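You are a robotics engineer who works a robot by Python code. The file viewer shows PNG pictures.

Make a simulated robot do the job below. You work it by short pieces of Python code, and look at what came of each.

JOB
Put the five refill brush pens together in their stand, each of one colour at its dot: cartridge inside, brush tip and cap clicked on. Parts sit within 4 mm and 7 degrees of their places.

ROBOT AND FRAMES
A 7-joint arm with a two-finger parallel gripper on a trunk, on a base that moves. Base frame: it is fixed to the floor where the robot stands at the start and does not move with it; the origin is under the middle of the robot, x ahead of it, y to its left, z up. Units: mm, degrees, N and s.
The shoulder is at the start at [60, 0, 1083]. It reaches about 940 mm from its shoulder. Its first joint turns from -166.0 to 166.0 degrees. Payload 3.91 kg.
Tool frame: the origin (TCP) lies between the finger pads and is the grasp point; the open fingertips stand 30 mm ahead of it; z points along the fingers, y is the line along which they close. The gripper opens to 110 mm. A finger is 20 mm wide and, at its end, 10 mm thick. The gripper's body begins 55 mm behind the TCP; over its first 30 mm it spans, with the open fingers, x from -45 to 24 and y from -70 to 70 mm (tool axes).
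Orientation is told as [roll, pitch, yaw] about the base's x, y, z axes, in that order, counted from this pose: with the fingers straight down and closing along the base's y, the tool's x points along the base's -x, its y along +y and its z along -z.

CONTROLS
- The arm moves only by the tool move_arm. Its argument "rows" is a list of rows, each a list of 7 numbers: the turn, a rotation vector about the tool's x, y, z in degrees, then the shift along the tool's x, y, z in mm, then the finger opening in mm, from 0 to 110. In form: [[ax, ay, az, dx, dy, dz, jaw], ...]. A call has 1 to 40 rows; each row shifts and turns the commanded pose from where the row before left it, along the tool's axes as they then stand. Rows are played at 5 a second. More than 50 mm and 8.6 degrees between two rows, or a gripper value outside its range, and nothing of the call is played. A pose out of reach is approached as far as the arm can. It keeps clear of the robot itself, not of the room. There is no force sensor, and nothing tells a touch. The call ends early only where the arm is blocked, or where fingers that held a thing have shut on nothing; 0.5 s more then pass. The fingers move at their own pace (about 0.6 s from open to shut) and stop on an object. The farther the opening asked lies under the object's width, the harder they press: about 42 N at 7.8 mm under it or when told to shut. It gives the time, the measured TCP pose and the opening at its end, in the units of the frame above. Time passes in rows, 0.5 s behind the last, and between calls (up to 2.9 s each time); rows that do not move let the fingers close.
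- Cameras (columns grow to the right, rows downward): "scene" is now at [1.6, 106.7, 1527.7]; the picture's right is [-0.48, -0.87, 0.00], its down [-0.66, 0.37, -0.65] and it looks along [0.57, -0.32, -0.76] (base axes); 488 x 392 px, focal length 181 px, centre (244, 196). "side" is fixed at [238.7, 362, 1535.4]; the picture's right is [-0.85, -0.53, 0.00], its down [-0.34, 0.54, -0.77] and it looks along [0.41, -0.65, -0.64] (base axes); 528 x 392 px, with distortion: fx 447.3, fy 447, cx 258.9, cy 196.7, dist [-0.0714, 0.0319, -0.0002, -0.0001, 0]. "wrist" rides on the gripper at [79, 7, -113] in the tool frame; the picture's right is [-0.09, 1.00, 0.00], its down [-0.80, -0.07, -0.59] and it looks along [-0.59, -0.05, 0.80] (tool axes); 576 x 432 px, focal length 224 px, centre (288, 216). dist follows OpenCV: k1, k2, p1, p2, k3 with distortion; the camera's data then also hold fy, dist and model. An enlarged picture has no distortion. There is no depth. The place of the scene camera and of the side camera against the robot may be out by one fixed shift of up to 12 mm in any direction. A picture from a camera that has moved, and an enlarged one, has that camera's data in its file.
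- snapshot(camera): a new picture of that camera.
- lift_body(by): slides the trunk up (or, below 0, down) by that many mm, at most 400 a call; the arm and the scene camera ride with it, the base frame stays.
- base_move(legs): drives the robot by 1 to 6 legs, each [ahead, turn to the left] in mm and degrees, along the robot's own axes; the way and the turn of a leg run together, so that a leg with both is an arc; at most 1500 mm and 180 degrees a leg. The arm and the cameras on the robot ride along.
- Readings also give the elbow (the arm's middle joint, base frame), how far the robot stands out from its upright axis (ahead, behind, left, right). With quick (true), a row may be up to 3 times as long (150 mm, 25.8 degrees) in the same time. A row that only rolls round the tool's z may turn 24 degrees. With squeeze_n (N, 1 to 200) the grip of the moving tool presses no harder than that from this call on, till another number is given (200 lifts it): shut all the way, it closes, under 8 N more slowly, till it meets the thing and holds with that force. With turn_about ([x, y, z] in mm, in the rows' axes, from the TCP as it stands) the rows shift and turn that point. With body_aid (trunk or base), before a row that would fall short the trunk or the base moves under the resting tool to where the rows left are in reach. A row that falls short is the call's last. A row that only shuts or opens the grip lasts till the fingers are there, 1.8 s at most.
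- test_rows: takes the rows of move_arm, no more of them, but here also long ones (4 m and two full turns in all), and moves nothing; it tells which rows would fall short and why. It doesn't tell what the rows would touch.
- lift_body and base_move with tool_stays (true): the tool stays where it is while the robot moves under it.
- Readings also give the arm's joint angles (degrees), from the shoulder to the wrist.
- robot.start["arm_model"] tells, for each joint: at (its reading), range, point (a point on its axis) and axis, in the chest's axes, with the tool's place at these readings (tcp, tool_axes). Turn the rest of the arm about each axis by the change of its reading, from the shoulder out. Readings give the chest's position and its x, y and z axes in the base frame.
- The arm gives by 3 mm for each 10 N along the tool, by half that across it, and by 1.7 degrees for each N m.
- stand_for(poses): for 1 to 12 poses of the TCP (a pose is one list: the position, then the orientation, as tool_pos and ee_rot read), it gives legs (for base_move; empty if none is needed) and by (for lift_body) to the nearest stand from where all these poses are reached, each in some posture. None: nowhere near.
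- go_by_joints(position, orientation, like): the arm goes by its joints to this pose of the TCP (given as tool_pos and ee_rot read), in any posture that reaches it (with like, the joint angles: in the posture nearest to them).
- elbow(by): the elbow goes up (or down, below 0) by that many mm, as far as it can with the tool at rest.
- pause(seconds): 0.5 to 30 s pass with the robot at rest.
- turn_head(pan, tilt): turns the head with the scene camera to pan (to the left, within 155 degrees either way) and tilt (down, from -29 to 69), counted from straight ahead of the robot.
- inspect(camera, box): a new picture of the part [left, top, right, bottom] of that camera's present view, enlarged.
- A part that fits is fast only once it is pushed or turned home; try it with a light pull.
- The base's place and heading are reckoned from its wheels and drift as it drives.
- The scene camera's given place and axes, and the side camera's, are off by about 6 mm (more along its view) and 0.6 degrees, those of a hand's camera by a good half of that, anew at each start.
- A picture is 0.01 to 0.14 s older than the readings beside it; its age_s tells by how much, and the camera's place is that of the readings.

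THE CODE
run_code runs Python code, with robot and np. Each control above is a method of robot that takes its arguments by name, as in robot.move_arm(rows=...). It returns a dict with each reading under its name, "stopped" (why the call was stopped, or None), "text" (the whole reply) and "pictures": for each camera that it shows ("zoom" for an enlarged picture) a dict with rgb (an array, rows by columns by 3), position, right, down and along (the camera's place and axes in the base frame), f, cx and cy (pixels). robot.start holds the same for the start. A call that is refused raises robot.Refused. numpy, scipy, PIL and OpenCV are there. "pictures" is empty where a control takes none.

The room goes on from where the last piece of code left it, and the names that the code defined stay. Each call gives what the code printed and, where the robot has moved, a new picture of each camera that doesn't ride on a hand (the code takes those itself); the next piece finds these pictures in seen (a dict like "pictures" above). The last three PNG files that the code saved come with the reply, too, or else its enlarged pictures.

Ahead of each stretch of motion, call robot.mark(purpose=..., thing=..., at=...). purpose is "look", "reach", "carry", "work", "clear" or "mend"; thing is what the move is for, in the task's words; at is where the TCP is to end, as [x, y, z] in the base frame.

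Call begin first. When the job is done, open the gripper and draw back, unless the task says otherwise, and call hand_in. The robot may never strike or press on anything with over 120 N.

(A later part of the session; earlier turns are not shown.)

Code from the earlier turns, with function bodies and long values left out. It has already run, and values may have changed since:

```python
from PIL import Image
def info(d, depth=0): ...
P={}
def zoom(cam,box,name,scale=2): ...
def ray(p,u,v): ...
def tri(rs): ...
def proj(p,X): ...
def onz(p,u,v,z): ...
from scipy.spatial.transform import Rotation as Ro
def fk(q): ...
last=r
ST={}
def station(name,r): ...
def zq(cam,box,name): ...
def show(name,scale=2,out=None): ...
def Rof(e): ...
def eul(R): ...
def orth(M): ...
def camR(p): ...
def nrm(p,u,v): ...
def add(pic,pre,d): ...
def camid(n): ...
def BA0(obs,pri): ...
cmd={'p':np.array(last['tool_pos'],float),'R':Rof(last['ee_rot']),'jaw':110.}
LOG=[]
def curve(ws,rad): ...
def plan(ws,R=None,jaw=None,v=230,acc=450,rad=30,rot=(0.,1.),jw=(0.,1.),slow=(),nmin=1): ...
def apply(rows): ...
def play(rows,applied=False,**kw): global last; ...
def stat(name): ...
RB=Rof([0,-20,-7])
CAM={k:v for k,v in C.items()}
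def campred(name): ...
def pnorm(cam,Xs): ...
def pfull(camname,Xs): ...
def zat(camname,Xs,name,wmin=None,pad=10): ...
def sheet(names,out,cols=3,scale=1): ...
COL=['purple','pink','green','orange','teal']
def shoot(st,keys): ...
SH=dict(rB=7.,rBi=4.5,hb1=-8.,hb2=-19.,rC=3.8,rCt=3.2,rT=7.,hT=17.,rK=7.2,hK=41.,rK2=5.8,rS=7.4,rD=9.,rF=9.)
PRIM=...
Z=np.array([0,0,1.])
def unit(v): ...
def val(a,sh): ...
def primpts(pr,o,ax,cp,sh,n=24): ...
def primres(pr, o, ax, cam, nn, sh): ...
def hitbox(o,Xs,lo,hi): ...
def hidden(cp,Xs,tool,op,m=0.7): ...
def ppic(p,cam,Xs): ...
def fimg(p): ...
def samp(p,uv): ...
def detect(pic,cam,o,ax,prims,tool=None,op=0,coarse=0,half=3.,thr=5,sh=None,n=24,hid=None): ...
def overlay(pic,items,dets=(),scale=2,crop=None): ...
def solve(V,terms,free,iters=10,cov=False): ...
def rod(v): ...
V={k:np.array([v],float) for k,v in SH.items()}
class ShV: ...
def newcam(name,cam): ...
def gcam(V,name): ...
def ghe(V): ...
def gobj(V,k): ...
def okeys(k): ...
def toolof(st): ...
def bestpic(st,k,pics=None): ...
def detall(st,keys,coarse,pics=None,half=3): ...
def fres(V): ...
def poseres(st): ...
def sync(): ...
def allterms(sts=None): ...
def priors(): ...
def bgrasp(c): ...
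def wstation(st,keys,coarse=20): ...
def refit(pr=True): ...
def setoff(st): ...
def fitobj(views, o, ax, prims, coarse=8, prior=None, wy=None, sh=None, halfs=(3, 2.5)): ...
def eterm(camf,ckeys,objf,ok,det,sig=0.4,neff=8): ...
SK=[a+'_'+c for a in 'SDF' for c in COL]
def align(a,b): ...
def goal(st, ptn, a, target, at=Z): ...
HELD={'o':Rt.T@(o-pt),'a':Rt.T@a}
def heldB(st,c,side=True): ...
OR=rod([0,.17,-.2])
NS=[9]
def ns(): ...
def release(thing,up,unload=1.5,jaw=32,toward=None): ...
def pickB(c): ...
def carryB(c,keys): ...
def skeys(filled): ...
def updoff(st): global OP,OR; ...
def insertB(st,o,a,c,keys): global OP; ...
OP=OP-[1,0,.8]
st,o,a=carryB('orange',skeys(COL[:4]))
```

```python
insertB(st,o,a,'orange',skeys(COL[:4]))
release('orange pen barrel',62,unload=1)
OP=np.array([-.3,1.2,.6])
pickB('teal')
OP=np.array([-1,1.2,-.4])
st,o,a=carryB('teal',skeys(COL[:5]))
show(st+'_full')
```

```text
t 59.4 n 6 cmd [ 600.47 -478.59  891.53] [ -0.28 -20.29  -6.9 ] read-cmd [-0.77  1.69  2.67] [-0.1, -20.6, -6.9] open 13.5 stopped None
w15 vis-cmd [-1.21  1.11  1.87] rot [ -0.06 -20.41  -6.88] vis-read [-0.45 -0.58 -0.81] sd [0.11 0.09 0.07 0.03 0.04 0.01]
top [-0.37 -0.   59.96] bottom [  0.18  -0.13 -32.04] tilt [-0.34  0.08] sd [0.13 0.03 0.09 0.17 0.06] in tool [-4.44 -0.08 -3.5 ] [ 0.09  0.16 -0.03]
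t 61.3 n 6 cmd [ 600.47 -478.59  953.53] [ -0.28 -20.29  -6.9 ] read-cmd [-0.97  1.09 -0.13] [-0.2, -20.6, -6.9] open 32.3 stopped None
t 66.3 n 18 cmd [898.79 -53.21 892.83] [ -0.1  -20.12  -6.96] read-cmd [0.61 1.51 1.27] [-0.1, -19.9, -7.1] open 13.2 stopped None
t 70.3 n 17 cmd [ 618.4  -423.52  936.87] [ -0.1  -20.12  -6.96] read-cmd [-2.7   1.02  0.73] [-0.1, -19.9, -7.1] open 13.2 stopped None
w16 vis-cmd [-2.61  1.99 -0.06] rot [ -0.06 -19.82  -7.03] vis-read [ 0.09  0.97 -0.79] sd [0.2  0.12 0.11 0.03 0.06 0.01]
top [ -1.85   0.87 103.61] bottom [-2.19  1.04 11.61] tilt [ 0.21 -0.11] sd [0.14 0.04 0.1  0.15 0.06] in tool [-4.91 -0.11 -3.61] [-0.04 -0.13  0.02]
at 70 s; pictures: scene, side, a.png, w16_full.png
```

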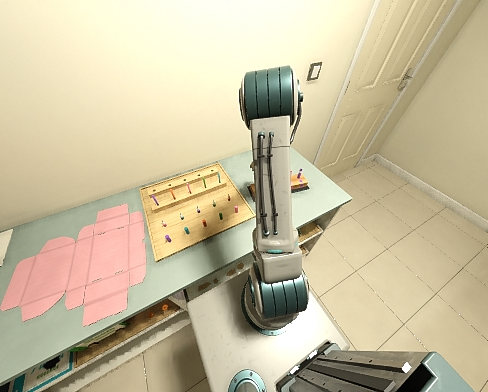

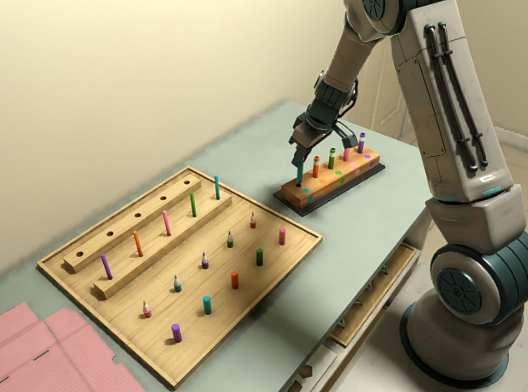

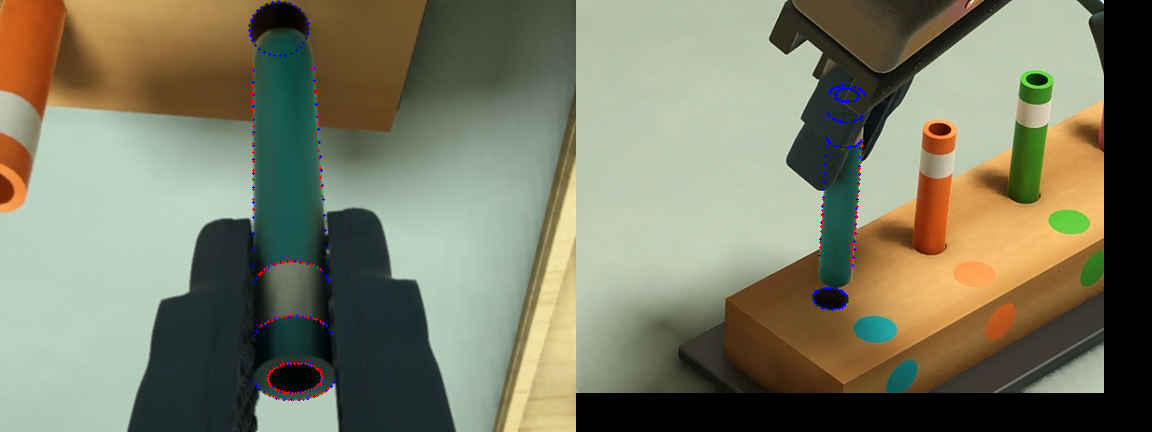

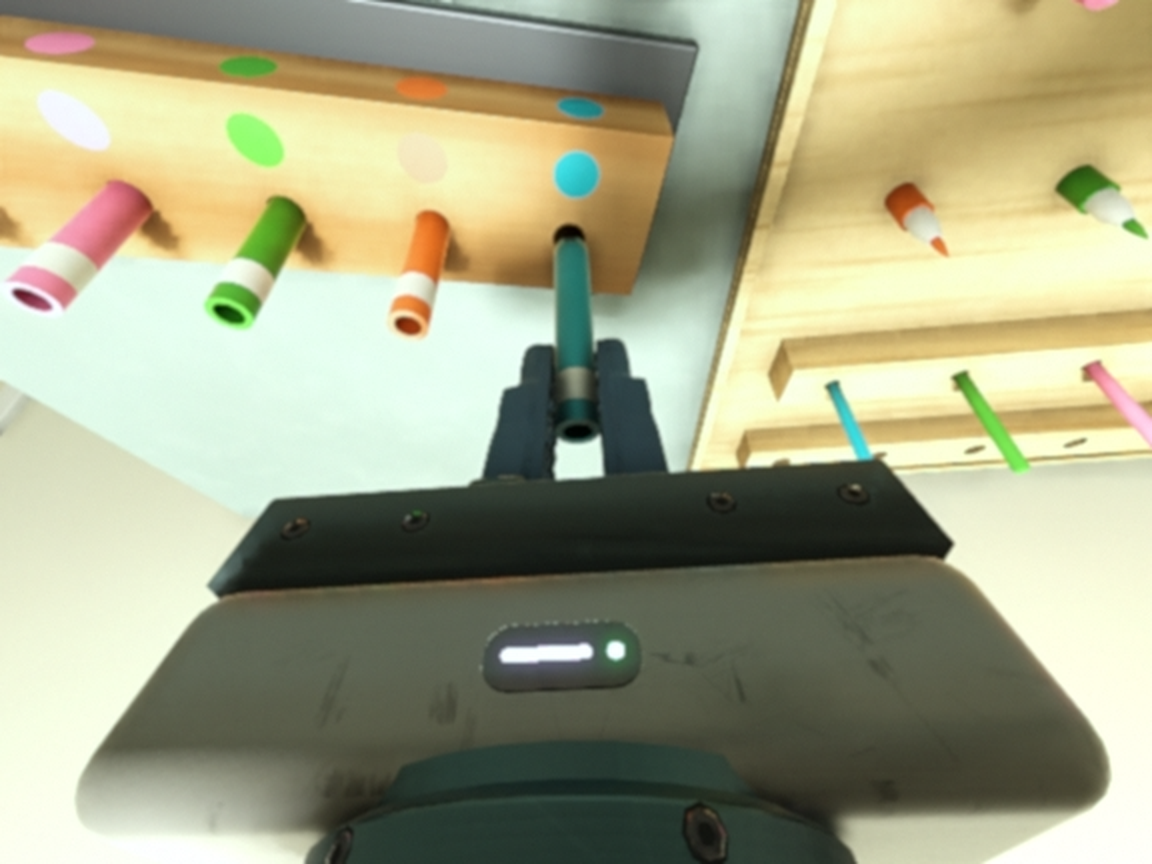

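```python
for k in ('T_orange','T_green','C_green'):
    oo=gobj(V,k)[0];zat(st,[oo,oo+(47*Z if k[0]=='T' else -70*Z)],st+'_'+k)
detall(st,['T_orange','T_green','C_green'],6)
refit(False);print({k:round(float(v),2) for k,v in SH.items()},V['he'],V['stand'])
o,a=heldB(st,'teal')
insertB(st,o,a,'teal',skeys(COL[:5]))
release('teal pen barrel',62,unload=1)
DK=skeys(COL)
st=ns();wstation(st,DK)
PBS=[('l','rB',-52,-21),('c','rBi',0,'all'),('c','rB',0,'far'),('c','rB','hb1','near'),('c','rB','hb2','near')]
BAR={}
for c in COL:
    h=gobj(V,'S_'+c)[0];o=h+60*Z
    zat('side',[o,h],'xb'+c);views=[('xb'+c,CAM['side'],toolof(st),32)]
    if zat(st,[o,h],st+'_b'+c,pad=14) is not None:views.append((st+'_b'+c,CAM[st],toolof(st),32))
    o,a,D,sd=fitobj(views,o,Z,PBS);BAR[c]=(o,a);print(c,len(views),o-h,np.degrees(a[:2]),sd)
```

```text
{'rB': 6.93, 'rBi': 4.65, 'hb1': -8.12, 'hb2': -20.26, 'rC': 3.95, 'rCt': 2.92, 'rT': 6.86, 'hT': 17.0, 'rK': 7.06, 'hK': 41.55, 'rK2': 6.9, 'rS': 7.22, 'rD': 8.97, 'rF': 8.98} [-2.47 -1.27 -1.63 -0.16 -0.08  0.04] [ 584.11 -532.87  838.51  -18.55]
top [ -1.83   0.9  103.56] bottom [-2.16  1.   11.56] tilt [ 0.2  -0.06] sd [0.14 0.04 0.1  0.15 0.06] in tool [-4.9  -0.13 -3.67] [-0.  0.  0.]
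t 71.8 n 6 cmd [ 620.25 -424.43  891.3 ] [ -0.13 -20.33  -6.95] read-cmd [-3.45  2.73  2.7 ] [0.1, -20.6, -7.1] open 13.2 stopped None
w17 vis-cmd [-2.54  1.99  2.07] rot [  0.1  -20.53  -7.12] vis-read [ 0.91 -0.74 -0.63] sd [0.16 0.12 0.1  0.04 0.06 0.02]
top [-0.02 -0.08 60.03] bottom [  0.56   0.13 -31.97] tilt [-0.36 -0.13] sd [0.13 0.03 0.09 0.17 0.07] in tool [-4.93 -0.11 -3.67] [-0.13  0.05  0.05]
t 73.7 n 6 cmd [ 620.25 -424.43  953.3 ] [ -0.13 -20.33  -6.95] read-cmd [-2.65  2.43 -0.2 ] [0.0, -20.7, -7.2] open 32.4 stopped None
w18 vis-cmd [-1.85  2.    0.05] rot [  0.12 -20.59  -7.14] vis-read [ 0.8  -0.43  0.26] sd [0.21 0.14 0.12 0.04 0.06 0.01]
purple 1 [ 0.61 -1.46 59.39] [ 0.01 -0.23] [0.87 2.8  1.78 0.28 0.71]
pink 2 [-0.3   0.82 60.56] [-0.1   0.28] [0.06 0.19 0.14 0.07 0.16]
green 2 [ 0.17  0.25 60.4 ] [-0.   -0.14] [0.06 0.11 0.11 0.09 0.14]
orange 2 [ 0.07  0.05 60.47] [ 0.03 -0.24] [0.05 0.05 0.07 0.11 0.1 ]
teal 2 [ 0.32  0.16 60.34] [ 0.13 -0.17] [0.05 0.02 0.05 0.12 0.07]
at 74 s; pictures: scene, side, a.png
```

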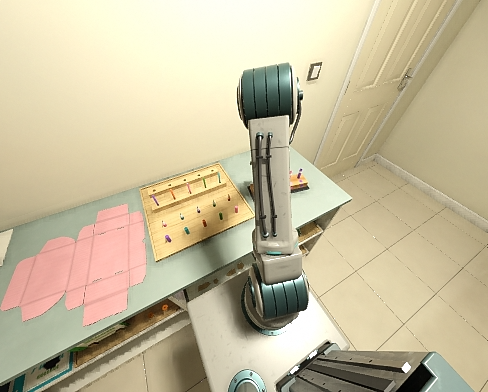

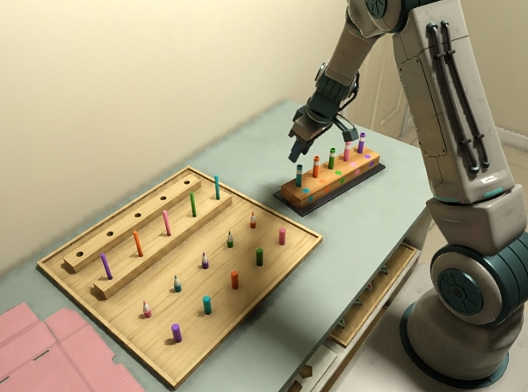

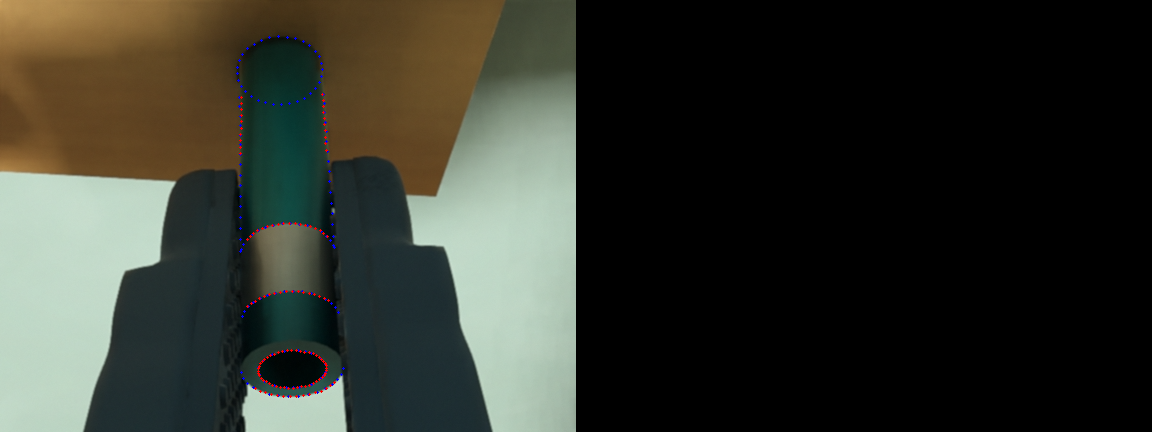

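```python
RV=Rof([0,0,-7])
updoff(st)
def cgrasp(c):return gobj(V,'C_'+c)[0]+[0,0,30-15]
LEFT={a:list(COL) for a in 'CTK'}
def tkeys(st):
    cam=campred(st);ks=[]
    for a in 'CTK':
        for c in LEFT[a]:
            o=gobj(V,a+'_'+c)[0];n=pnorm(cam,[o,o+(-62*Z if a=='C' else 20*Z if a=='T' else 42*Z)])*224.3+[288,216]
            if n.min()>6 and n[:,0].max()<570 and n[:,1].max()<232:ks.append(a+'_'+c)
    return ks
def tstation(maxn=7,skip=()):
    st=ns();station(st,last);ks=sorted([k for k in tkeys(st) if k not in skip],key=lambda k:np.linalg.norm(gobj(V,k)[0]-cmd['p']))[:maxn];print(ks);wstation(st,ks);return st
G=cgrasp('purple')-OP
robot.mark(purpose='reach',thing='purple cartridge',at=G.round().tolist())
r=play(plan([np.r_[G[:2],975],G+[0,0,27]],R=OR.T@RV,jaw=26,rad=[40],rot=(.1,.8)))
print(r['joint angles'])
st=tstation();show(st+'_full')
```

```text
t 76.9 n 14 cmd [804.11  37.79 946.91] [-0.24  0.26 -6.9 ] read-cmd [0.09 1.71 1.69] [-0.3, 0.2, -7.2] open 26.1 stopped None
[-37.5, 54.6, -31.6, 69.1, 28.3, 64.0, 5.0]
['C_purple', 'C_orange', 'C_pink', 'T_teal', 'T_purple']
w19 vis-cmd [-0.1   1.92  1.07] rot [-0.24  0.14 -7.07] vis-read [-0.18  0.21 -0.62] sd [0.09 0.13 0.1  0.03 0.02 0.02]
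at 77 s; pictures: scene, side, w19_full.png
```

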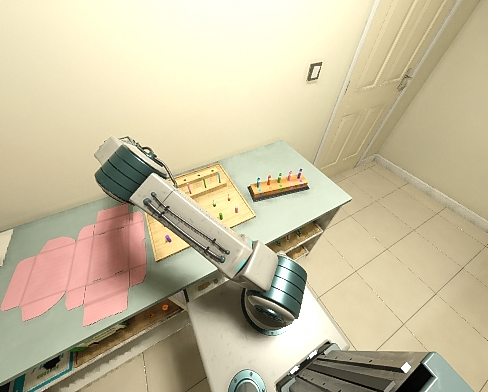

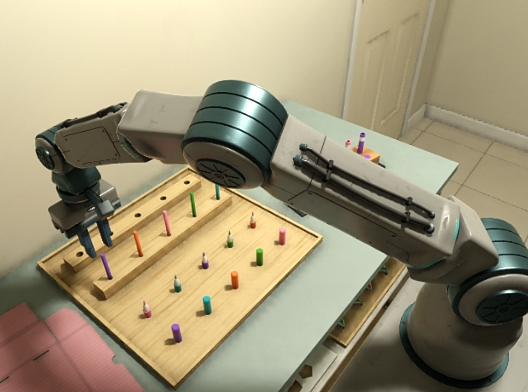

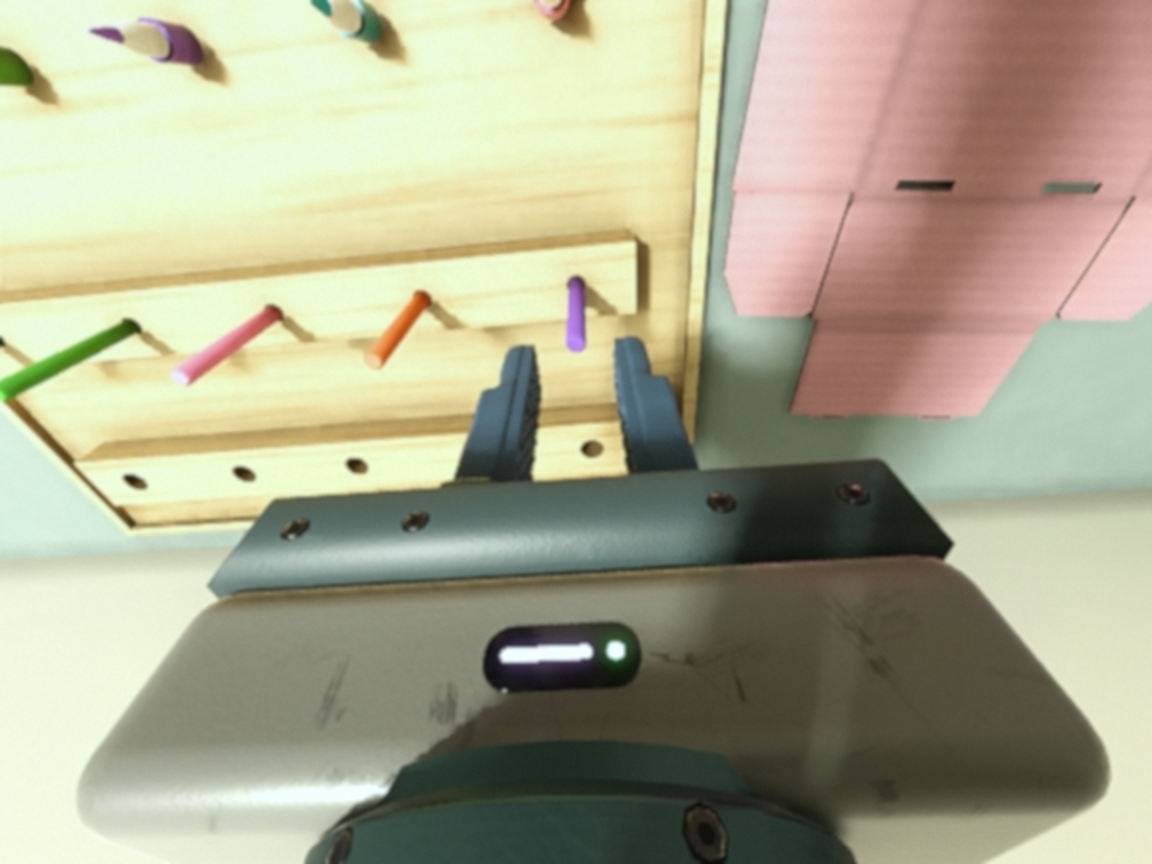

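```python
refit(False);print({k:round(float(v),2) for k,v in SH.items()},V['he'],V['stand'],V['zC'],V['zK'])
updoff(st);OPT=OP.copy()
G=cgrasp('purple')-OP
rows=plan([G],R=OR.T@RV,jaw=20,v=90);rows.append([0.]*7)
r=play(rows,squeeze_n=25);LEFT['C'].remove('purple')
assert 6.5<r['opening']<8.6
st=tstation();Rt,pt=toolof(st);oo=gobj(V,'C_purple')[0]
HELD.update(o=Rt.T@(oo-pt),a=Rt.T@Z);print(HELD)
zat(st,[oo,oo-70*Z],st+'_held');Image.fromarray(overlay(st+'_held',[(CAM[st],oo,Z,PRIM['C'])])).save('b.png')
def carryC(c,op):
    top=gobj(V,'S_'+c)[0]+60.2*Z;e=top+[0,0,98+14]-RV@HELD['o']-op;p0=cmd['p'].copy()
    robot.mark(purpose='carry',thing=c+' cartridge',at=(e-[0,0,95]).round().tolist())
    return play(plan([p0+[0,0,132],e+[0,0,20],e],rad=[70,18],slow=[(0,30,100)]))
carryC('purple',np.array([-1.8,2,-.5]))
DK=['D_'+c for c in COL]
st=ns();wstation(st,DK);show(st+'_full')
Rt,pt=toolof(st);h=gobj(V,'S_purple')[0]
zat(st,[pt+Rt@HELD['o'],h],st+'_held');zat('side',[pt+Rt@HELD['o'],h+30*Z],'x'+st,pad=4)
sheet([st+'_held','x'+st],'a',cols=2,scale=1.4)
```

```text
{'rB': 6.93, 'rBi': 4.65, 'hb1': -8.12, 'hb2': -20.26, 'rC': 3.96, 'rCt': 3.26, 'rT': 6.87, 'hT': 17.0, 'rK': 7.06, 'hK': 41.52, 'rK2': 6.94, 'rS': 7.22, 'rD': 8.97, 'rF': 8.98} [-2.51 -1.33 -1.61 -0.18 -0.07  0.03] [ 584.04 -532.82  838.54  -18.54] [904.65] [806.66]
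t 79.0 n 4 cmd [802.22  37.99 918.47] [-0.03  0.07 -6.8 ] read-cmd [-0.92  1.11  1.13] [0.1, 0.0, -7.1] open 6.6 stopped None
['C_orange', 'C_pink', 'T_purple']
w20 vis-cmd [-0.56  1.78  1.12] rot [ 0.16  0.11 -7.18] vis-read [ 0.36  0.67 -0.01] sd [0.15 0.09 0.12 0.03 0.02 0.04]
{'o': array([-0.59,  0.12, 14.94]), 'a': array([ 0.,  0., -1.])}
t 83.9 n 22 cmd [ 548.34 -644.86 1026.17] [-0.03  0.07 -6.8 ] read-cmd [-4.54  0.86 -0.57] [0.1, 0.0, -7.1] open 6.5 stopped None
w21 vis-cmd [-3.86  0.99 -0.49] rot [ 0.24 -0.07 -7.17] vis-read [0.69 0.14 0.08] sd [0.65 0.35 0.28 0.07 0.13 0.02]
at 84 s; pictures: scene, side, b.png, w21_full.png, a.png
```

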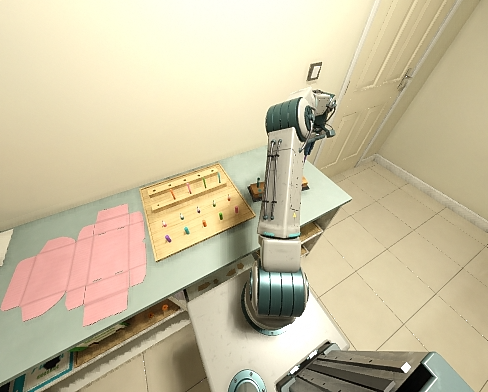

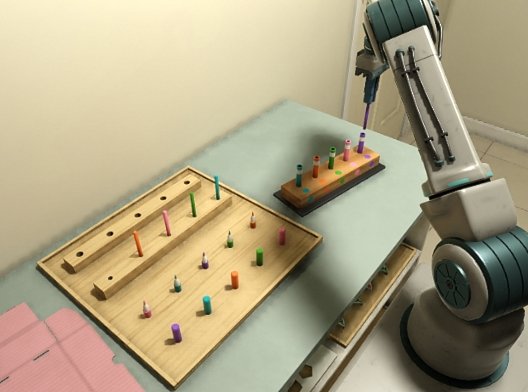

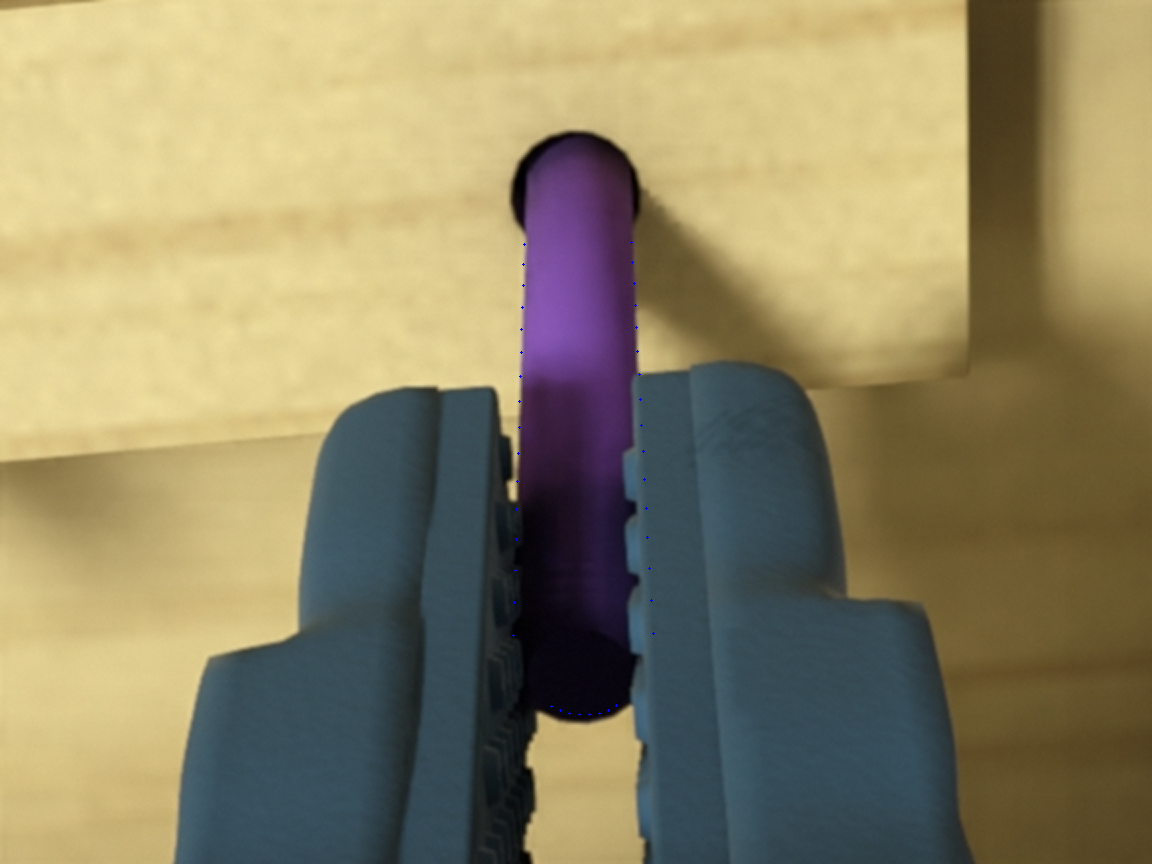

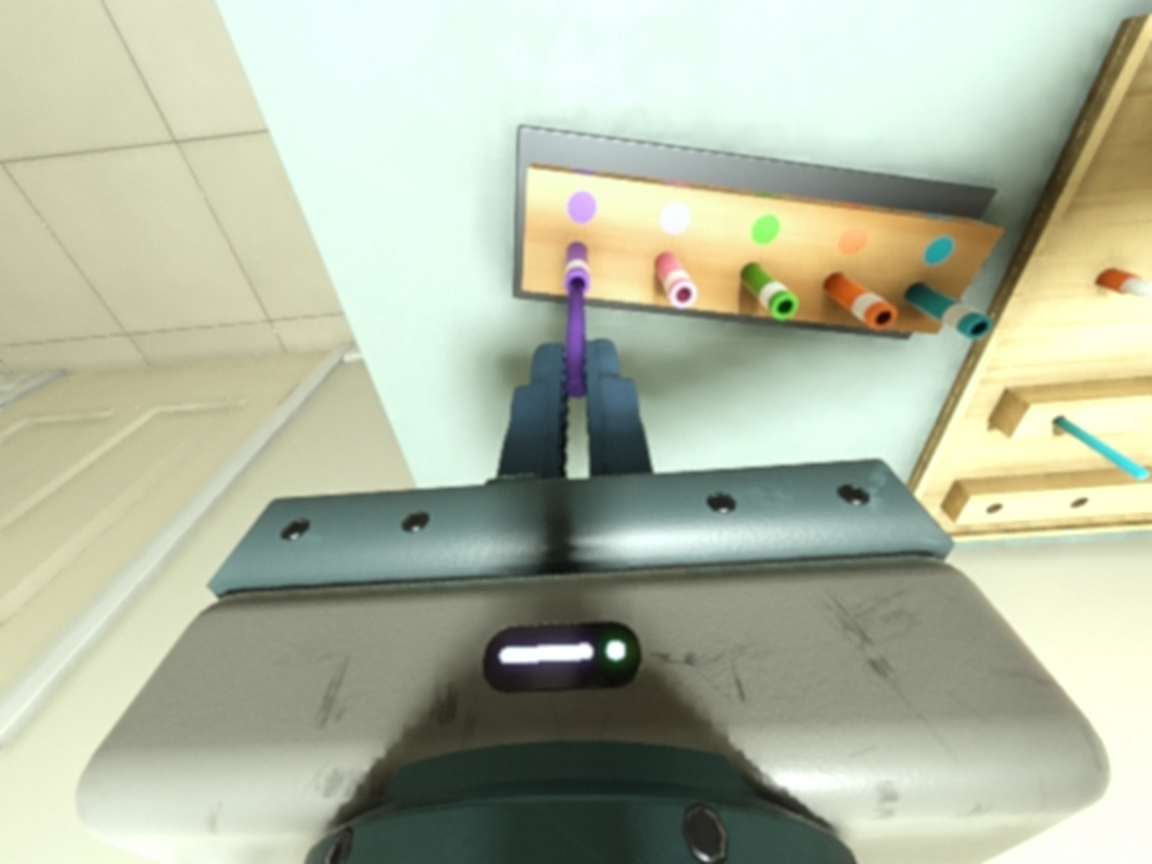

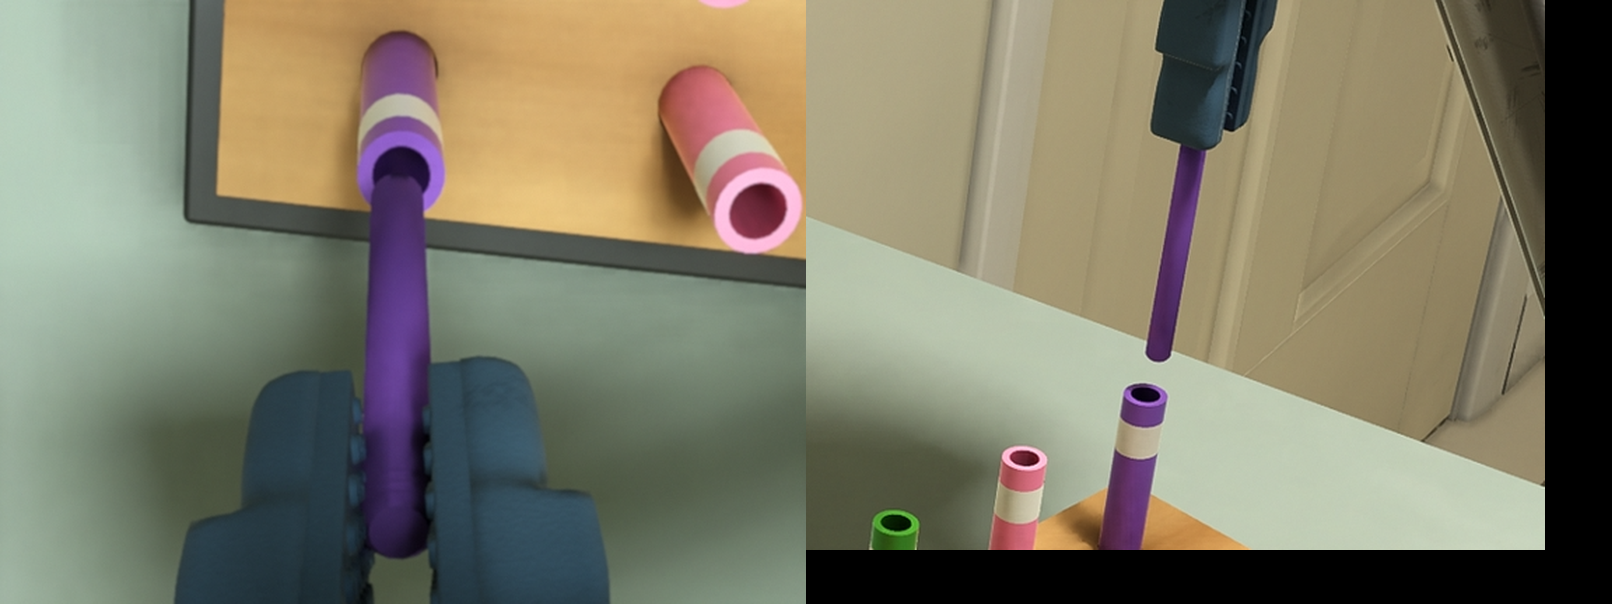

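```python
def cylhid(lst):
    def f(cp,Xs):
        h=np.zeros(len(Xs),bool)
        for o,ax,r,h0,h1 in lst:
            d=cp-Xs;L=np.linalg.norm(d,axis=1,keepdims=True);d=d/L
            Q=Xs[:,None]+d[:,None]*np.arange(1.5,160,1.)[None,:,None]-o;hh=Q@ax;rr=np.linalg.norm(Q-hh[...,None]*ax,axis=-1)
            h|=((rr<r)&(hh>h0)&(hh<h1)).any(1)
        return h
    return f
for c in COL:BAR[c]=(gobj(V,'S_'+c)[0]+60.2*Z,Z)
TOP={c:[] for c in COL}   # what stands on each barrel: (r,h0,h1) above its top
HP={'C':dict(w=[('l','rC',-90,-3),('c','rCt',0,'farn')],s=[('l','rC',-92,-18)],occ=[(4.6,-99,0)],ref=-98.)}
def joint(st,c,kind,engaged=False,coarse=8,zsig=1.5,pic='a',use=None):
    hp=HP[kind] if kind else None;op=ST[st]['opening'];tl=toolof(st);Rt,pt=tl
    W={k:np.array(v,float).copy() for k,v in V.items()};W['ds']=np.zeros(3)
    cw=lambda W:gcam(W,st)
    cs=lambda W:(CAM['side'][0],CAM['side'][1]+W.get('ds',np.zeros(3)))
    hs={k:gobj(V,'S_'+k)[0] for k in COL}
    def fb(k):
        def f(W):
            x=W.get('b'+k,np.zeros(5));return hs[k]+60.2*Z+x[:3],unit(Z+np.r_[np.radians(x[3:]),0])
        return f
    def fh(W):
        x=W.get('h',np.zeros(5));R,t=gcam(W,st);Rh,th=ghe(W);Rt=R@Rh.T;pt=t-Rt@th
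        return pt+Rt@(HELD['o']+x[:3]),unit(Rt@(HELD['a']+np.r_[np.radians(x[3:]),0]))
    i=COL.index(c);bs=use or [k for k in COL if abs(COL.index(k)-i)<=2];items=[]
    for k in bs:
        W['b'+k]=np.r_[BAR[k][0]-hs[k]-60.2*Z,np.degrees(BAR[k][1][:2])];o,a=fb(k)(W)
        if st+'_b'+k in P or zat(st,[o,hs[k]],st+'_b'+k,pad=14) is not None:items.append((st+'_b'+k,cw,fb(k),['cam_'+st,'b'+k],PBS,k))
    ex=[hs[c]+10*Z,hs[c]+(150 if kind=='C' else 125)*Z]
    if 'y'+st not in P:zat('side',ex,'y'+st,pad=3)
    for k in bs:
        if abs(COL.index(k)-i)<=1:items.append(('y'+st,cs,fb(k),['ds','b'+k],PBS,k))
    if kind:
        W['h']=np.zeros(5);o,a=fh(W)
        if st+'_h' not in P:zat(st,[o+hp['occ'][0][1]*a,o+hp['occ'][-1][2]*a],st+'_h',pad=10)
        cut=lambda prs:[(p[0],p[1],max(p[2],BAR[c][0][2]-o[2]+2),p[3]) if p[0]=='l' and kind=='C' else p for p in prs if not(p[0]=='l' and kind=='C' and BAR[c][0][2]-o[2]+6>p[3])]
        items+=[(st+'_h',cw,fh,['cam_'+st,'h'],cut(hp['w']),'h'),('y'+st,cs,fh,['ds','cam_'+st,'h'],cut(hp['s']),'h')]
    base=[t for t in allterms([st]) if 'cam_'+st in t[0]]+[(['ds'],lambda W:W['ds']/.3,False,1)]
    for k in bs:
        zs=.1 if not(engaged and k==c) else 3
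        base.append((['b'+k],lambda W,k=k,zs=zs:np.r_[(W['b'+k][:2]-76*np.radians(W['b'+k][3:]))/.25,W['b'+k][2]/zs,W['b'+k][3:]/.6],False,1))
    if kind:base.append((['h'],lambda W:np.r_[W['h'][0]/1.5,(W['h'][1]+HELD['o'][1]+.08)/.1,W['h'][2]/zsig,W['h'][3]/hp.get('tx',1.5),(W['h'][4]+np.degrees(HELD['a'][1]))/.3],False,1))
    for it in range(2):
        T=list(base);D=[]
        for pc,cf,of,keys,prs,k in items:
            if not prs:continue
            occ=[(*fb(j)(W),r,h0,h1) for j in COL for r,h0,h1 in TOP[j]+([(7.3,-60,0)] if j!=k and not(k=='h' and j==c) else []) if not(k=='h' and j==c)]
            if kind and k!='h':occ+=[(*fh(W),r,h0,h1) for r,h0,h1 in hp['occ']]
            ds=detect(pc,cf(W),*of(W),prs,tool=tl,op=op+1,coarse=(coarse if pc[0]=='w' else coarse/2) if it==0 else 0,half=3 if pc[0]=='w' else 2,thr=3.5,hid=cylhid(occ));D+=ds
            T+=[eterm(cf,keys,of,[],d,sig=.6 if d[0][0]=='l' and pc[0]=='w' else .35) for d in ds]
        sd=solve(W,T,['cam_'+st,'ds','h']+['b'+k for k in bs] if kind else ['cam_'+st,'ds']+['b'+k for k in bs])
    V['cam_'+st]=W['cam_'+st];sync();Rt,pt=toolof(st)
    for k in bs:BAR[k]=fb(k)(W)
    print(st,'vis-cmd',pt-ST[st]['cp'],'rot',eul(Rt),'ds',W['ds'],'barrel',W['b'+c])
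    ims=[]
    for pc in ([st+'_h'] if kind else [])+[st+'_b'+c,'y'+st]:
        its=[(cf(W),*of(W),prs) for p_,cf,of,keys,prs,k in items if p_==pc and k in(c,'h')]
        if its:ims.append(overlay(pc,its,D,scale=1))
    sheet(ims,pic,cols=3)
    if not kind:return
    o,a=fh(W);HELD.update(o=Rt.T@(o-pt),a=Rt.T@a)
    print('  held in tool',HELD['o'],np.degrees(HELD['a'][:2]),'sd',sd['h'],'\n  END - barrel top',o+hp['ref']*a-BAR[c][0],'tilt',np.degrees(a[:2]))
    return o,a
o,a=joint(st,'purple','C',zsig=.4)
Image.fromarray(overlay('y'+st,[(CAM['side'],o,a,[('c',2.5,-98,'near')]),(CAM['side'],*BAR['purple'],PBS[1:2])],scale=4,crop=True)).save('b.png')
```

```text
w21 vis-cmd [-4.07  0.61 -1.3 ] rot [ 0.4  -0.17 -7.13] ds [-0.3  -0.21  0.12] barrel [-0.03 -0.33  0.06  0.17 -0.21]
  held in tool [-1.2  -0.13 14.95] [-0.28 -0.1 ] sd [0.19 0.05 0.29 0.15 0.04] 
  END - barrel top [-1.69 -0.42 13.14] tilt [ 0.04 -0.51]
at 84 s; pictures: a.png, b.png
```

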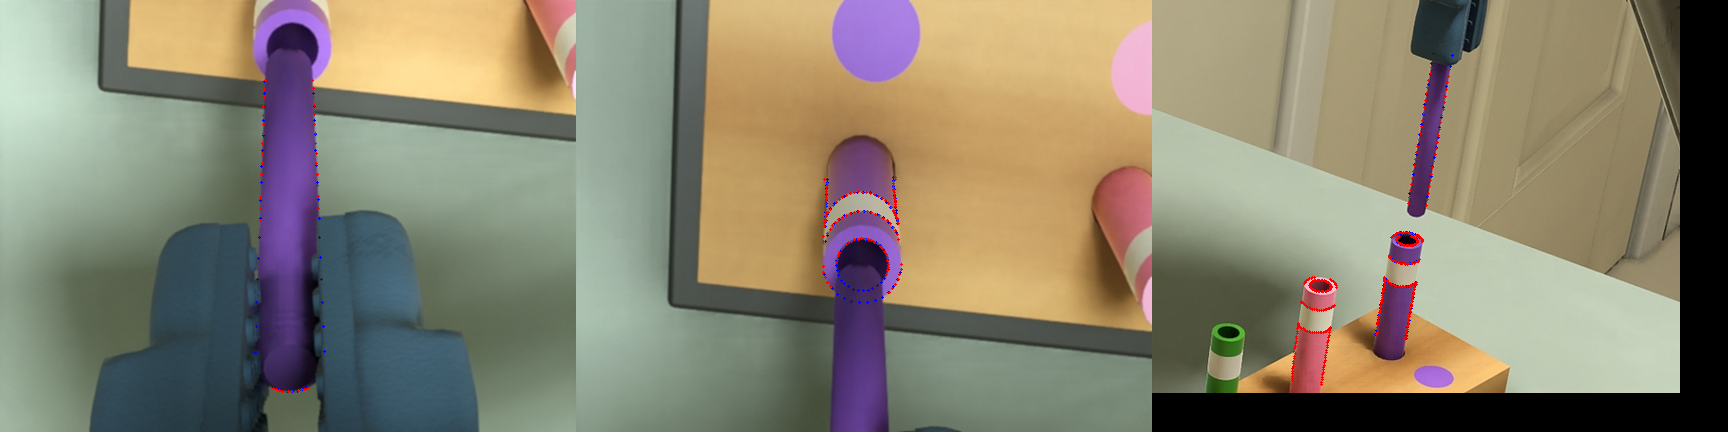

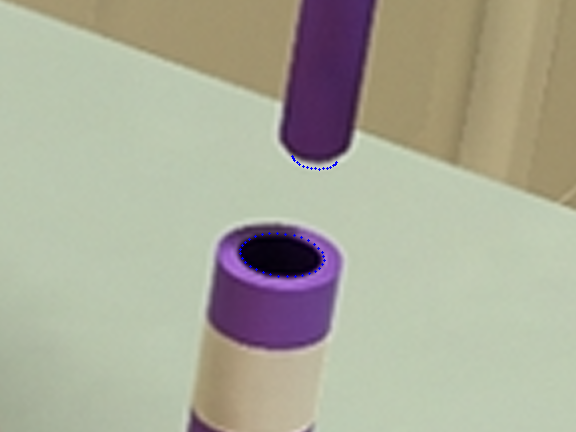

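```python
bo,ba=BAR['purple']
p1,R=goal(st,o-98*a,a,bo+4*Z);p2,R=goal(st,o-98*a,a,bo-8*Z)
r=play(plan([p1,p2],R=R,v=35,rad=2,rot=(0,.4)))
st=ns();wstation(st,DK);o,a=joint(st,'purple','C',zsig=.4)
```

```text
t 85.0 n 4 cmd [ 549.95 -643.43 1005.04] [-0.53 -0.04 -6.8 ] read-cmd [-1.65  0.83 -0.34] [-0.5, -0.2, -7.1] open 6.5 stopped None
w22 vis-cmd [-2.48  0.77  0.13] rot [-0.42 -0.16 -7.14] vis-read [-0.83 -0.07  0.46] sd [0.61 0.31 0.25 0.06 0.13 0.02]
w22 vis-cmd [-2.8   0.54 -0.6 ] rot [-0.29 -0.32 -7.1 ] ds [-0.28 -0.21  0.12] barrel [ 0.36 -0.61  0.08  0.53 -0.41]
  held in tool [-1.13 -0.11 14.84] [-0.32 -0.09] sd [0.18 0.05 0.28 0.16 0.05] 
  END - barrel top [ 0.78 -0.15 -7.2 ] tilt [0.02 0.2 ]
at 85 s; pictures: scene, side, a.png
```

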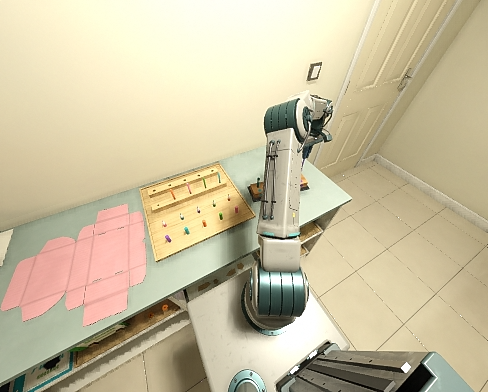

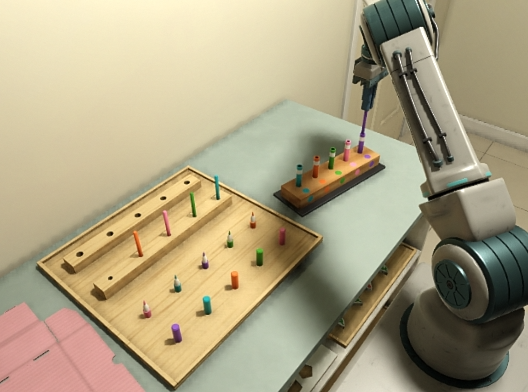

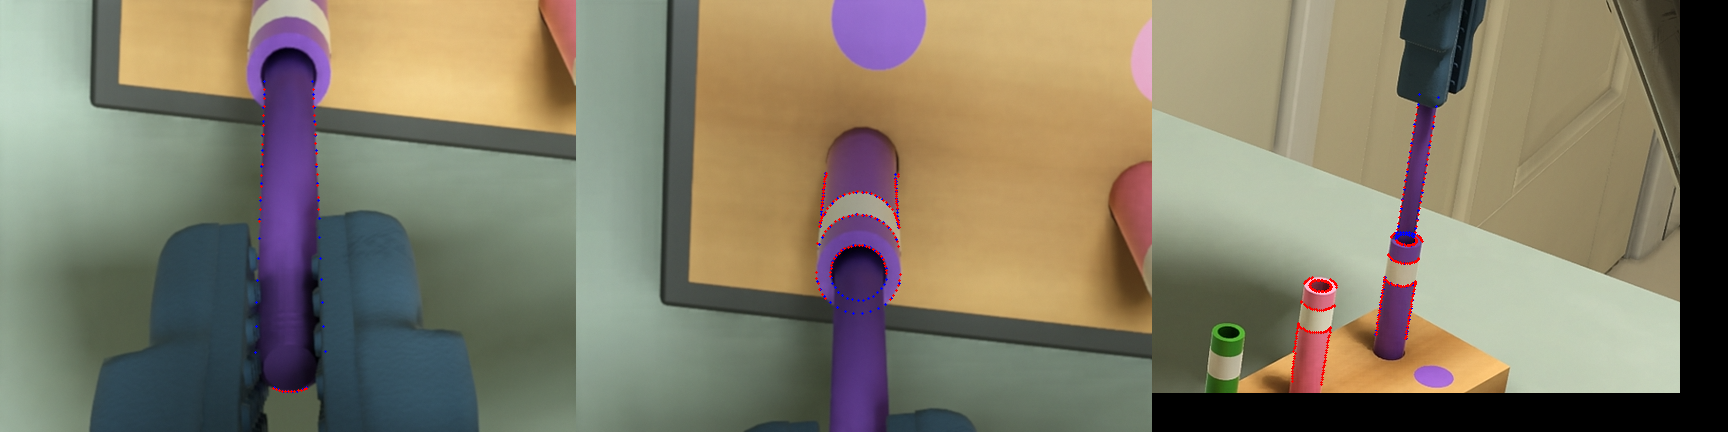

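```python
top=gobj(V,'S_purple')[0]+60.2*Z
p2,R=goal(st,o,a,top+17*Z+[0.1,-.3,0])
r=play(plan([p2],v=90))
release('purple cartridge',35,unload=0,jaw=24)
TOP['purple']=[(4.6,0,14)]
st=ns();wstation(st,DK);joint(st,'purple',None)
zat(st,[top+15*Z,top-30*Z],st+'_z');sheet([st+'_z','y'+st],'b',cols=2,scale=1.4)
```

```text
t 86.5 n 6 cmd [ 548.86 -643.37  931.16] [-0.53 -0.04 -6.8 ] read-cmd [-4.16  2.77 -1.26] [-0.4, -0.2, -7.1] open 6.5 stopped None
t 88.1 n 5 cmd [ 548.86 -643.37  966.16] [-0.53 -0.04 -6.8 ] read-cmd [-2.86  2.37  0.04] [-0.4, -0.2, -7.1] open 24.3 stopped None
w23 vis-cmd [-2.58  1.68  0.47] rot [-0.41 -0.21 -7.11] vis-read [ 0.28 -0.69  0.44] sd [0.53 0.24 0.21 0.06 0.13 0.01]
w23 vis-cmd [-2.39  1.43 -0.41] rot [-0.23 -0.22 -7.07] ds [-0.27 -0.23  0.18] barrel [-0.02  0.05  0.11  0.03 -0.01]
at 88 s; pictures: scene, side, a.png, b.png
```

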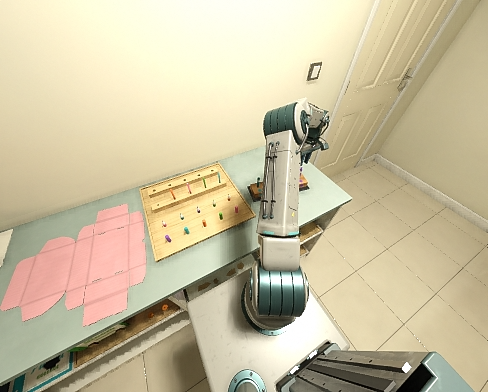

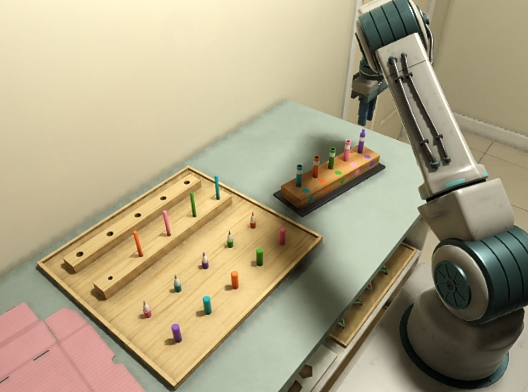

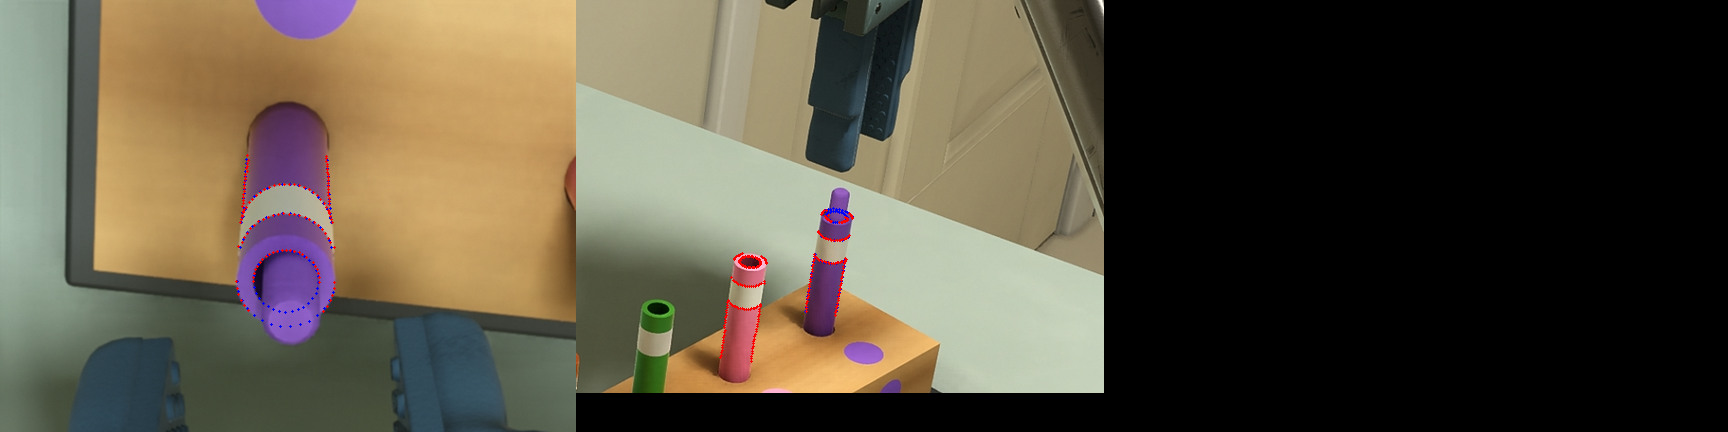

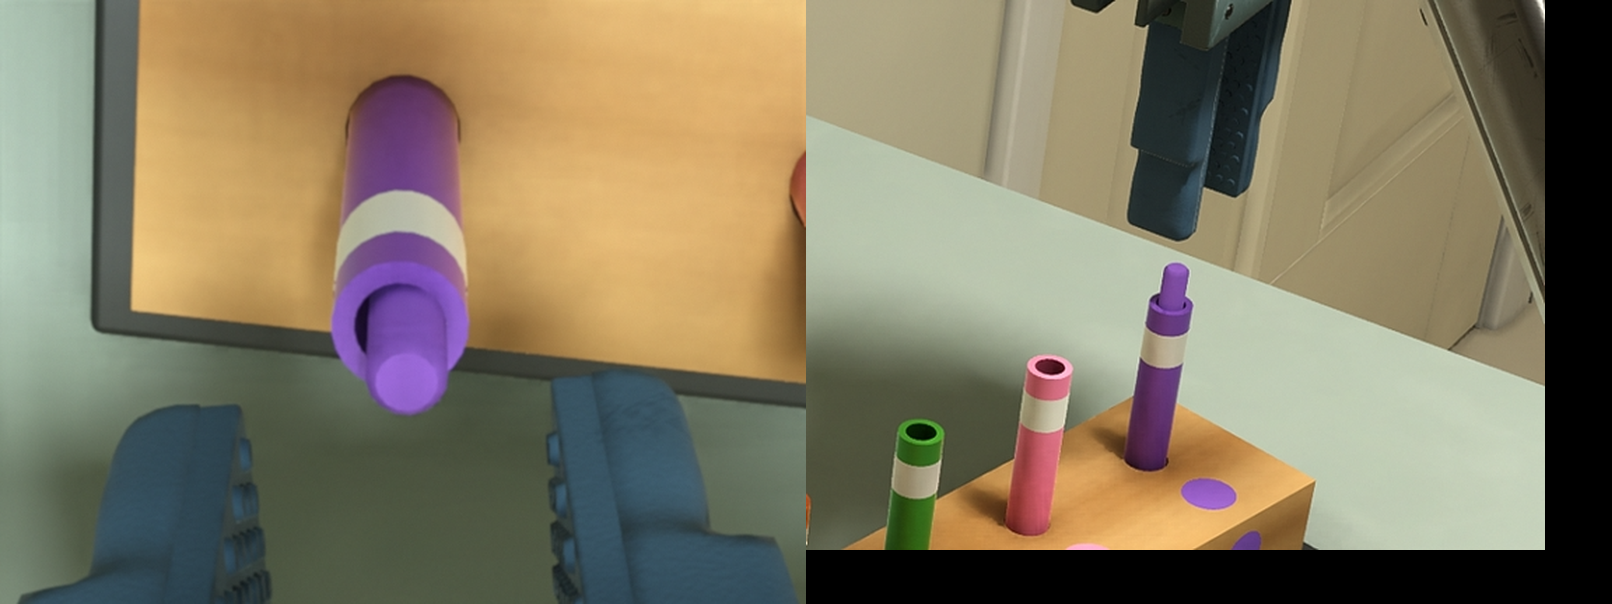

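```python
PCS=[('l','rC',-10,-2.5),('c','rCt',0,'farn')]
CAR={}
def cartop(st,c,pic=None):
    bo,ba=BAR[c];tl=toolof(st)
    o,a,D,sd=fitobj([(pic or st+'_b'+c,CAM[st],tl,ST[st]['opening'],[('l','rC',-10,-2.5),('c',4.,-1.5,'far')]),('y'+st,(CAM['side'][0],CAM['side'][1]+[-.28,-.22,.15]),tl,ST[st]['opening'],[('l','rC',-10,-2.5),('c',2.8,0,'farn')])],bo+14*ba,ba,PCS,coarse=8,prior=[2,2,5,.3,.3])
    print(c,'cartridge top - barrel top',o-bo,sd[:3]);CAR[c]=o
cartop(st,'purple',st+'_z')
for cp,cR,tp,er in LOG:print(cp,np.array(tp)-cp,np.degrees(Ro.from_matrix(Rof(er)@cR.T).as_rotvec()))
```

```text
purple cartridge top - barrel top [-0.25  0.73 14.03] [0.05 0.03 0.08]
[ 660. -205. 1025.] [-1.8  1.5  1.2] [ 0.02  0.2  -0.3 ]
[908.38  26.37 950.76] [ 0.42  2.43 -0.26] [-0.16  0.22 -0.17]
[907.53  25.52 893.32] [ 0.47  1.58 -0.52] [0.05 0.19 0.12]
[ 542.4  -644.16  948.32] [-1.8   2.56 -0.22] [ 0.04  0.3  -0.3 ]
[ 543.76 -644.12  927.71] [-1.26  2.02 -0.51] [ 0.11  0.02 -0.13]
[ 543.58 -643.83  895.75] [-0.28  1.93 -0.45] [ 0.04 -0.12 -0.13]
[ 543.58 -643.83  892.25] [-1.78  1.43  0.05] [-0.03  0.09 -0.37]
[ 543.58 -643.83  889.25] [-1.88  1.53  2.95] [-0.03  0.09 -0.27]
[ 543.58 -643.83  951.25] [-0.58  1.43 -0.45] [-0.03  0.09 -0.27]
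[ 880.39 -212.52  893.43] [-1.19  0.42  1.07] [ 0.15 -0.15 -0.13]
[ 562.91 -588.88  936.47] [-1.31  1.18 -0.77] [ 0.15 -0.15 -0.13]
[ 563.47 -588.44  893.11] [-1.57  0.94  0.99] [-0.07 -0.09 -0.07]
[ 563.47 -588.44  955.11] [-1.17 -0.36  0.19] [-0.16 -0.08 -0.11]
[ 871.12 -291.44  893.8 ] [-0.02  0.64  0.7 ] [-0.09  0.09 -0.08]
[ 581.55 -533.38  936.84] [-1.95  1.58 -0.84] [-0.09  0.09 -0.08]
[ 582.02 -533.39  893.25] [-0.12  0.99  1.35] [ 0.14  0.01 -0.01]
[ 582.02 -533.39  955.25] [-0.72 -0.01 -0.35] [ 0.14  0.01 -0.01]
[ 889.46 -132.54  892.88] [0.14 1.34 1.02] [ 0.09  0.24 -0.07]
[ 600.34 -478.29  936.72] [-0.94  1.69  1.18] [-0.02  0.05 -0.1 ]
[ 600.47 -478.59  891.53] [-0.77  1.69  2.67] [ 0.13 -0.33  0.07]
[ 600.47 -478.59  953.53] [-0.97  1.09 -0.13] [ 0.03 -0.32  0.03]
[898.79 -53.21 892.83] [0.61 1.51 1.27] [ 0.03  0.22 -0.14]
[ 618.4  -423.52  936.87] [-2.7   1.02  0.73] [ 0.03  0.22 -0.14]
[ 620.25 -424.43  891.3 ] [-3.45  2.73  2.7 ] [ 0.18 -0.3  -0.07]
[ 620.25 -424.43  953.3 ] [-2.65  2.43 -0.2 ] [ 0.08 -0.39 -0.2 ]
[804.11  37.79 946.91] [0.09 1.71 1.69] [-0.07 -0.05 -0.3 ]
[802.22  37.99 918.47] [-0.92  1.11  1.13] [ 0.12 -0.08 -0.3 ]
[ 548.34 -644.86 1026.17] [-4.54  0.86 -0.57] [ 0.12 -0.08 -0.3 ]
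[ 549.95 -643.43 1005.04] [-1.65  0.83 -0.34] [ 0.01 -0.16 -0.3 ]
[ 548.86 -643.37  931.16] [-4.16  2.77 -1.26] [ 0.11 -0.18 -0.3 ]
[ 548.86 -643.37  966.16] [-2.86  2.37  0.04] [ 0.11 -0.18 -0.3 ]
at 88 s; pictures: none, as the robot has not moved
```

```python
OR=rod([.1,-.13,-.3])
def pickC(c,op=np.array([-.9,1.6,1.0])):
    G=gobj(V,'C_'+c)[0]+[0,0,30-12.5]-op
    robot.mark(purpose='reach',thing=c+' cartridge',at=G.round().tolist())
    rows=plan([np.r_[G[:2],985],G],R=OR.T@RV,jaw=24,rad=[38],rot=(0,.7),slow=[(-22,0,80)]);rows.append([0.]*7)
    r=play(rows,squeeze_n=25);LEFT['C'].remove(c)
    assert 5.5<r['opening']<8.6 and not r['stopped']
    HELD.update(o=np.array([-.3,-.1,17.5]),a=-Z)
def hoverC(c):
    st=tstation(5);Rt,pt=toolof(st);oo=Rt.T@(gobj(V,'C_'+c)[0]-pt);print('grip',oo);HELD['o']=np.array([oo[0],-.1,oo[2]])
    carryC(c,OPS)
    st=ns();wstation(st,DK);return (st,*joint(st,c,'C',zsig=.4))
OPS=np.array([-2.8,1.,-.6])
pickC('pink');st,o,a=hoverC('pink')
```

```text
t 92.8 n 18 cmd [ 784.14 -120.7   921.15] [-0.11  0.12 -6.7 ] read-cmd [-1.24  0.3  -0.05] [-0.1, 0.1, -6.8] open 6.5 stopped None
['C_green', 'C_orange', 'C_teal', 'T_orange']
w24 vis-cmd [-1.02  0.11  1.1 ] rot [ 0.05  0.03 -6.81] vis-read [ 0.22 -0.19  1.15] sd [0.06 0.07 0.03 0.02 0.02 0.01]
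grip [ 0.05  1.48 17.6 ]
t 96.7 n 17 cmd [ 568.45 -588.72 1028.94] [-0.11  0.12 -6.7 ] read-cmd [-3.05  0.32  0.26] [0.0, 0.1, -6.8] open 6.5 stopped None
w25 vis-cmd [-2.5   0.2  -0.27] rot [ 0.08  0.04 -6.8 ] vis-read [ 0.55 -0.12 -0.54] sd [0.67 0.38 0.18 0.07 0.13 0.02]
w25 vis-cmd [-2.73 -0.01 -0.49] rot [ 0.15 -0.04 -6.78] ds [-0.24 -0.08 -0.01] barrel [-0.3   0.16  0.01  0.15 -0.16]
  held in tool [-0.04 -0.09 17.46] [-0.07 -0.28] sd [0.17 0.05 0.28 0.14 0.05] 
  END - barrel top [ 0.49 -0.4  14.24] tilt [-0.01 -0.42]
at 97 s; pictures: scene, side, a.png
```

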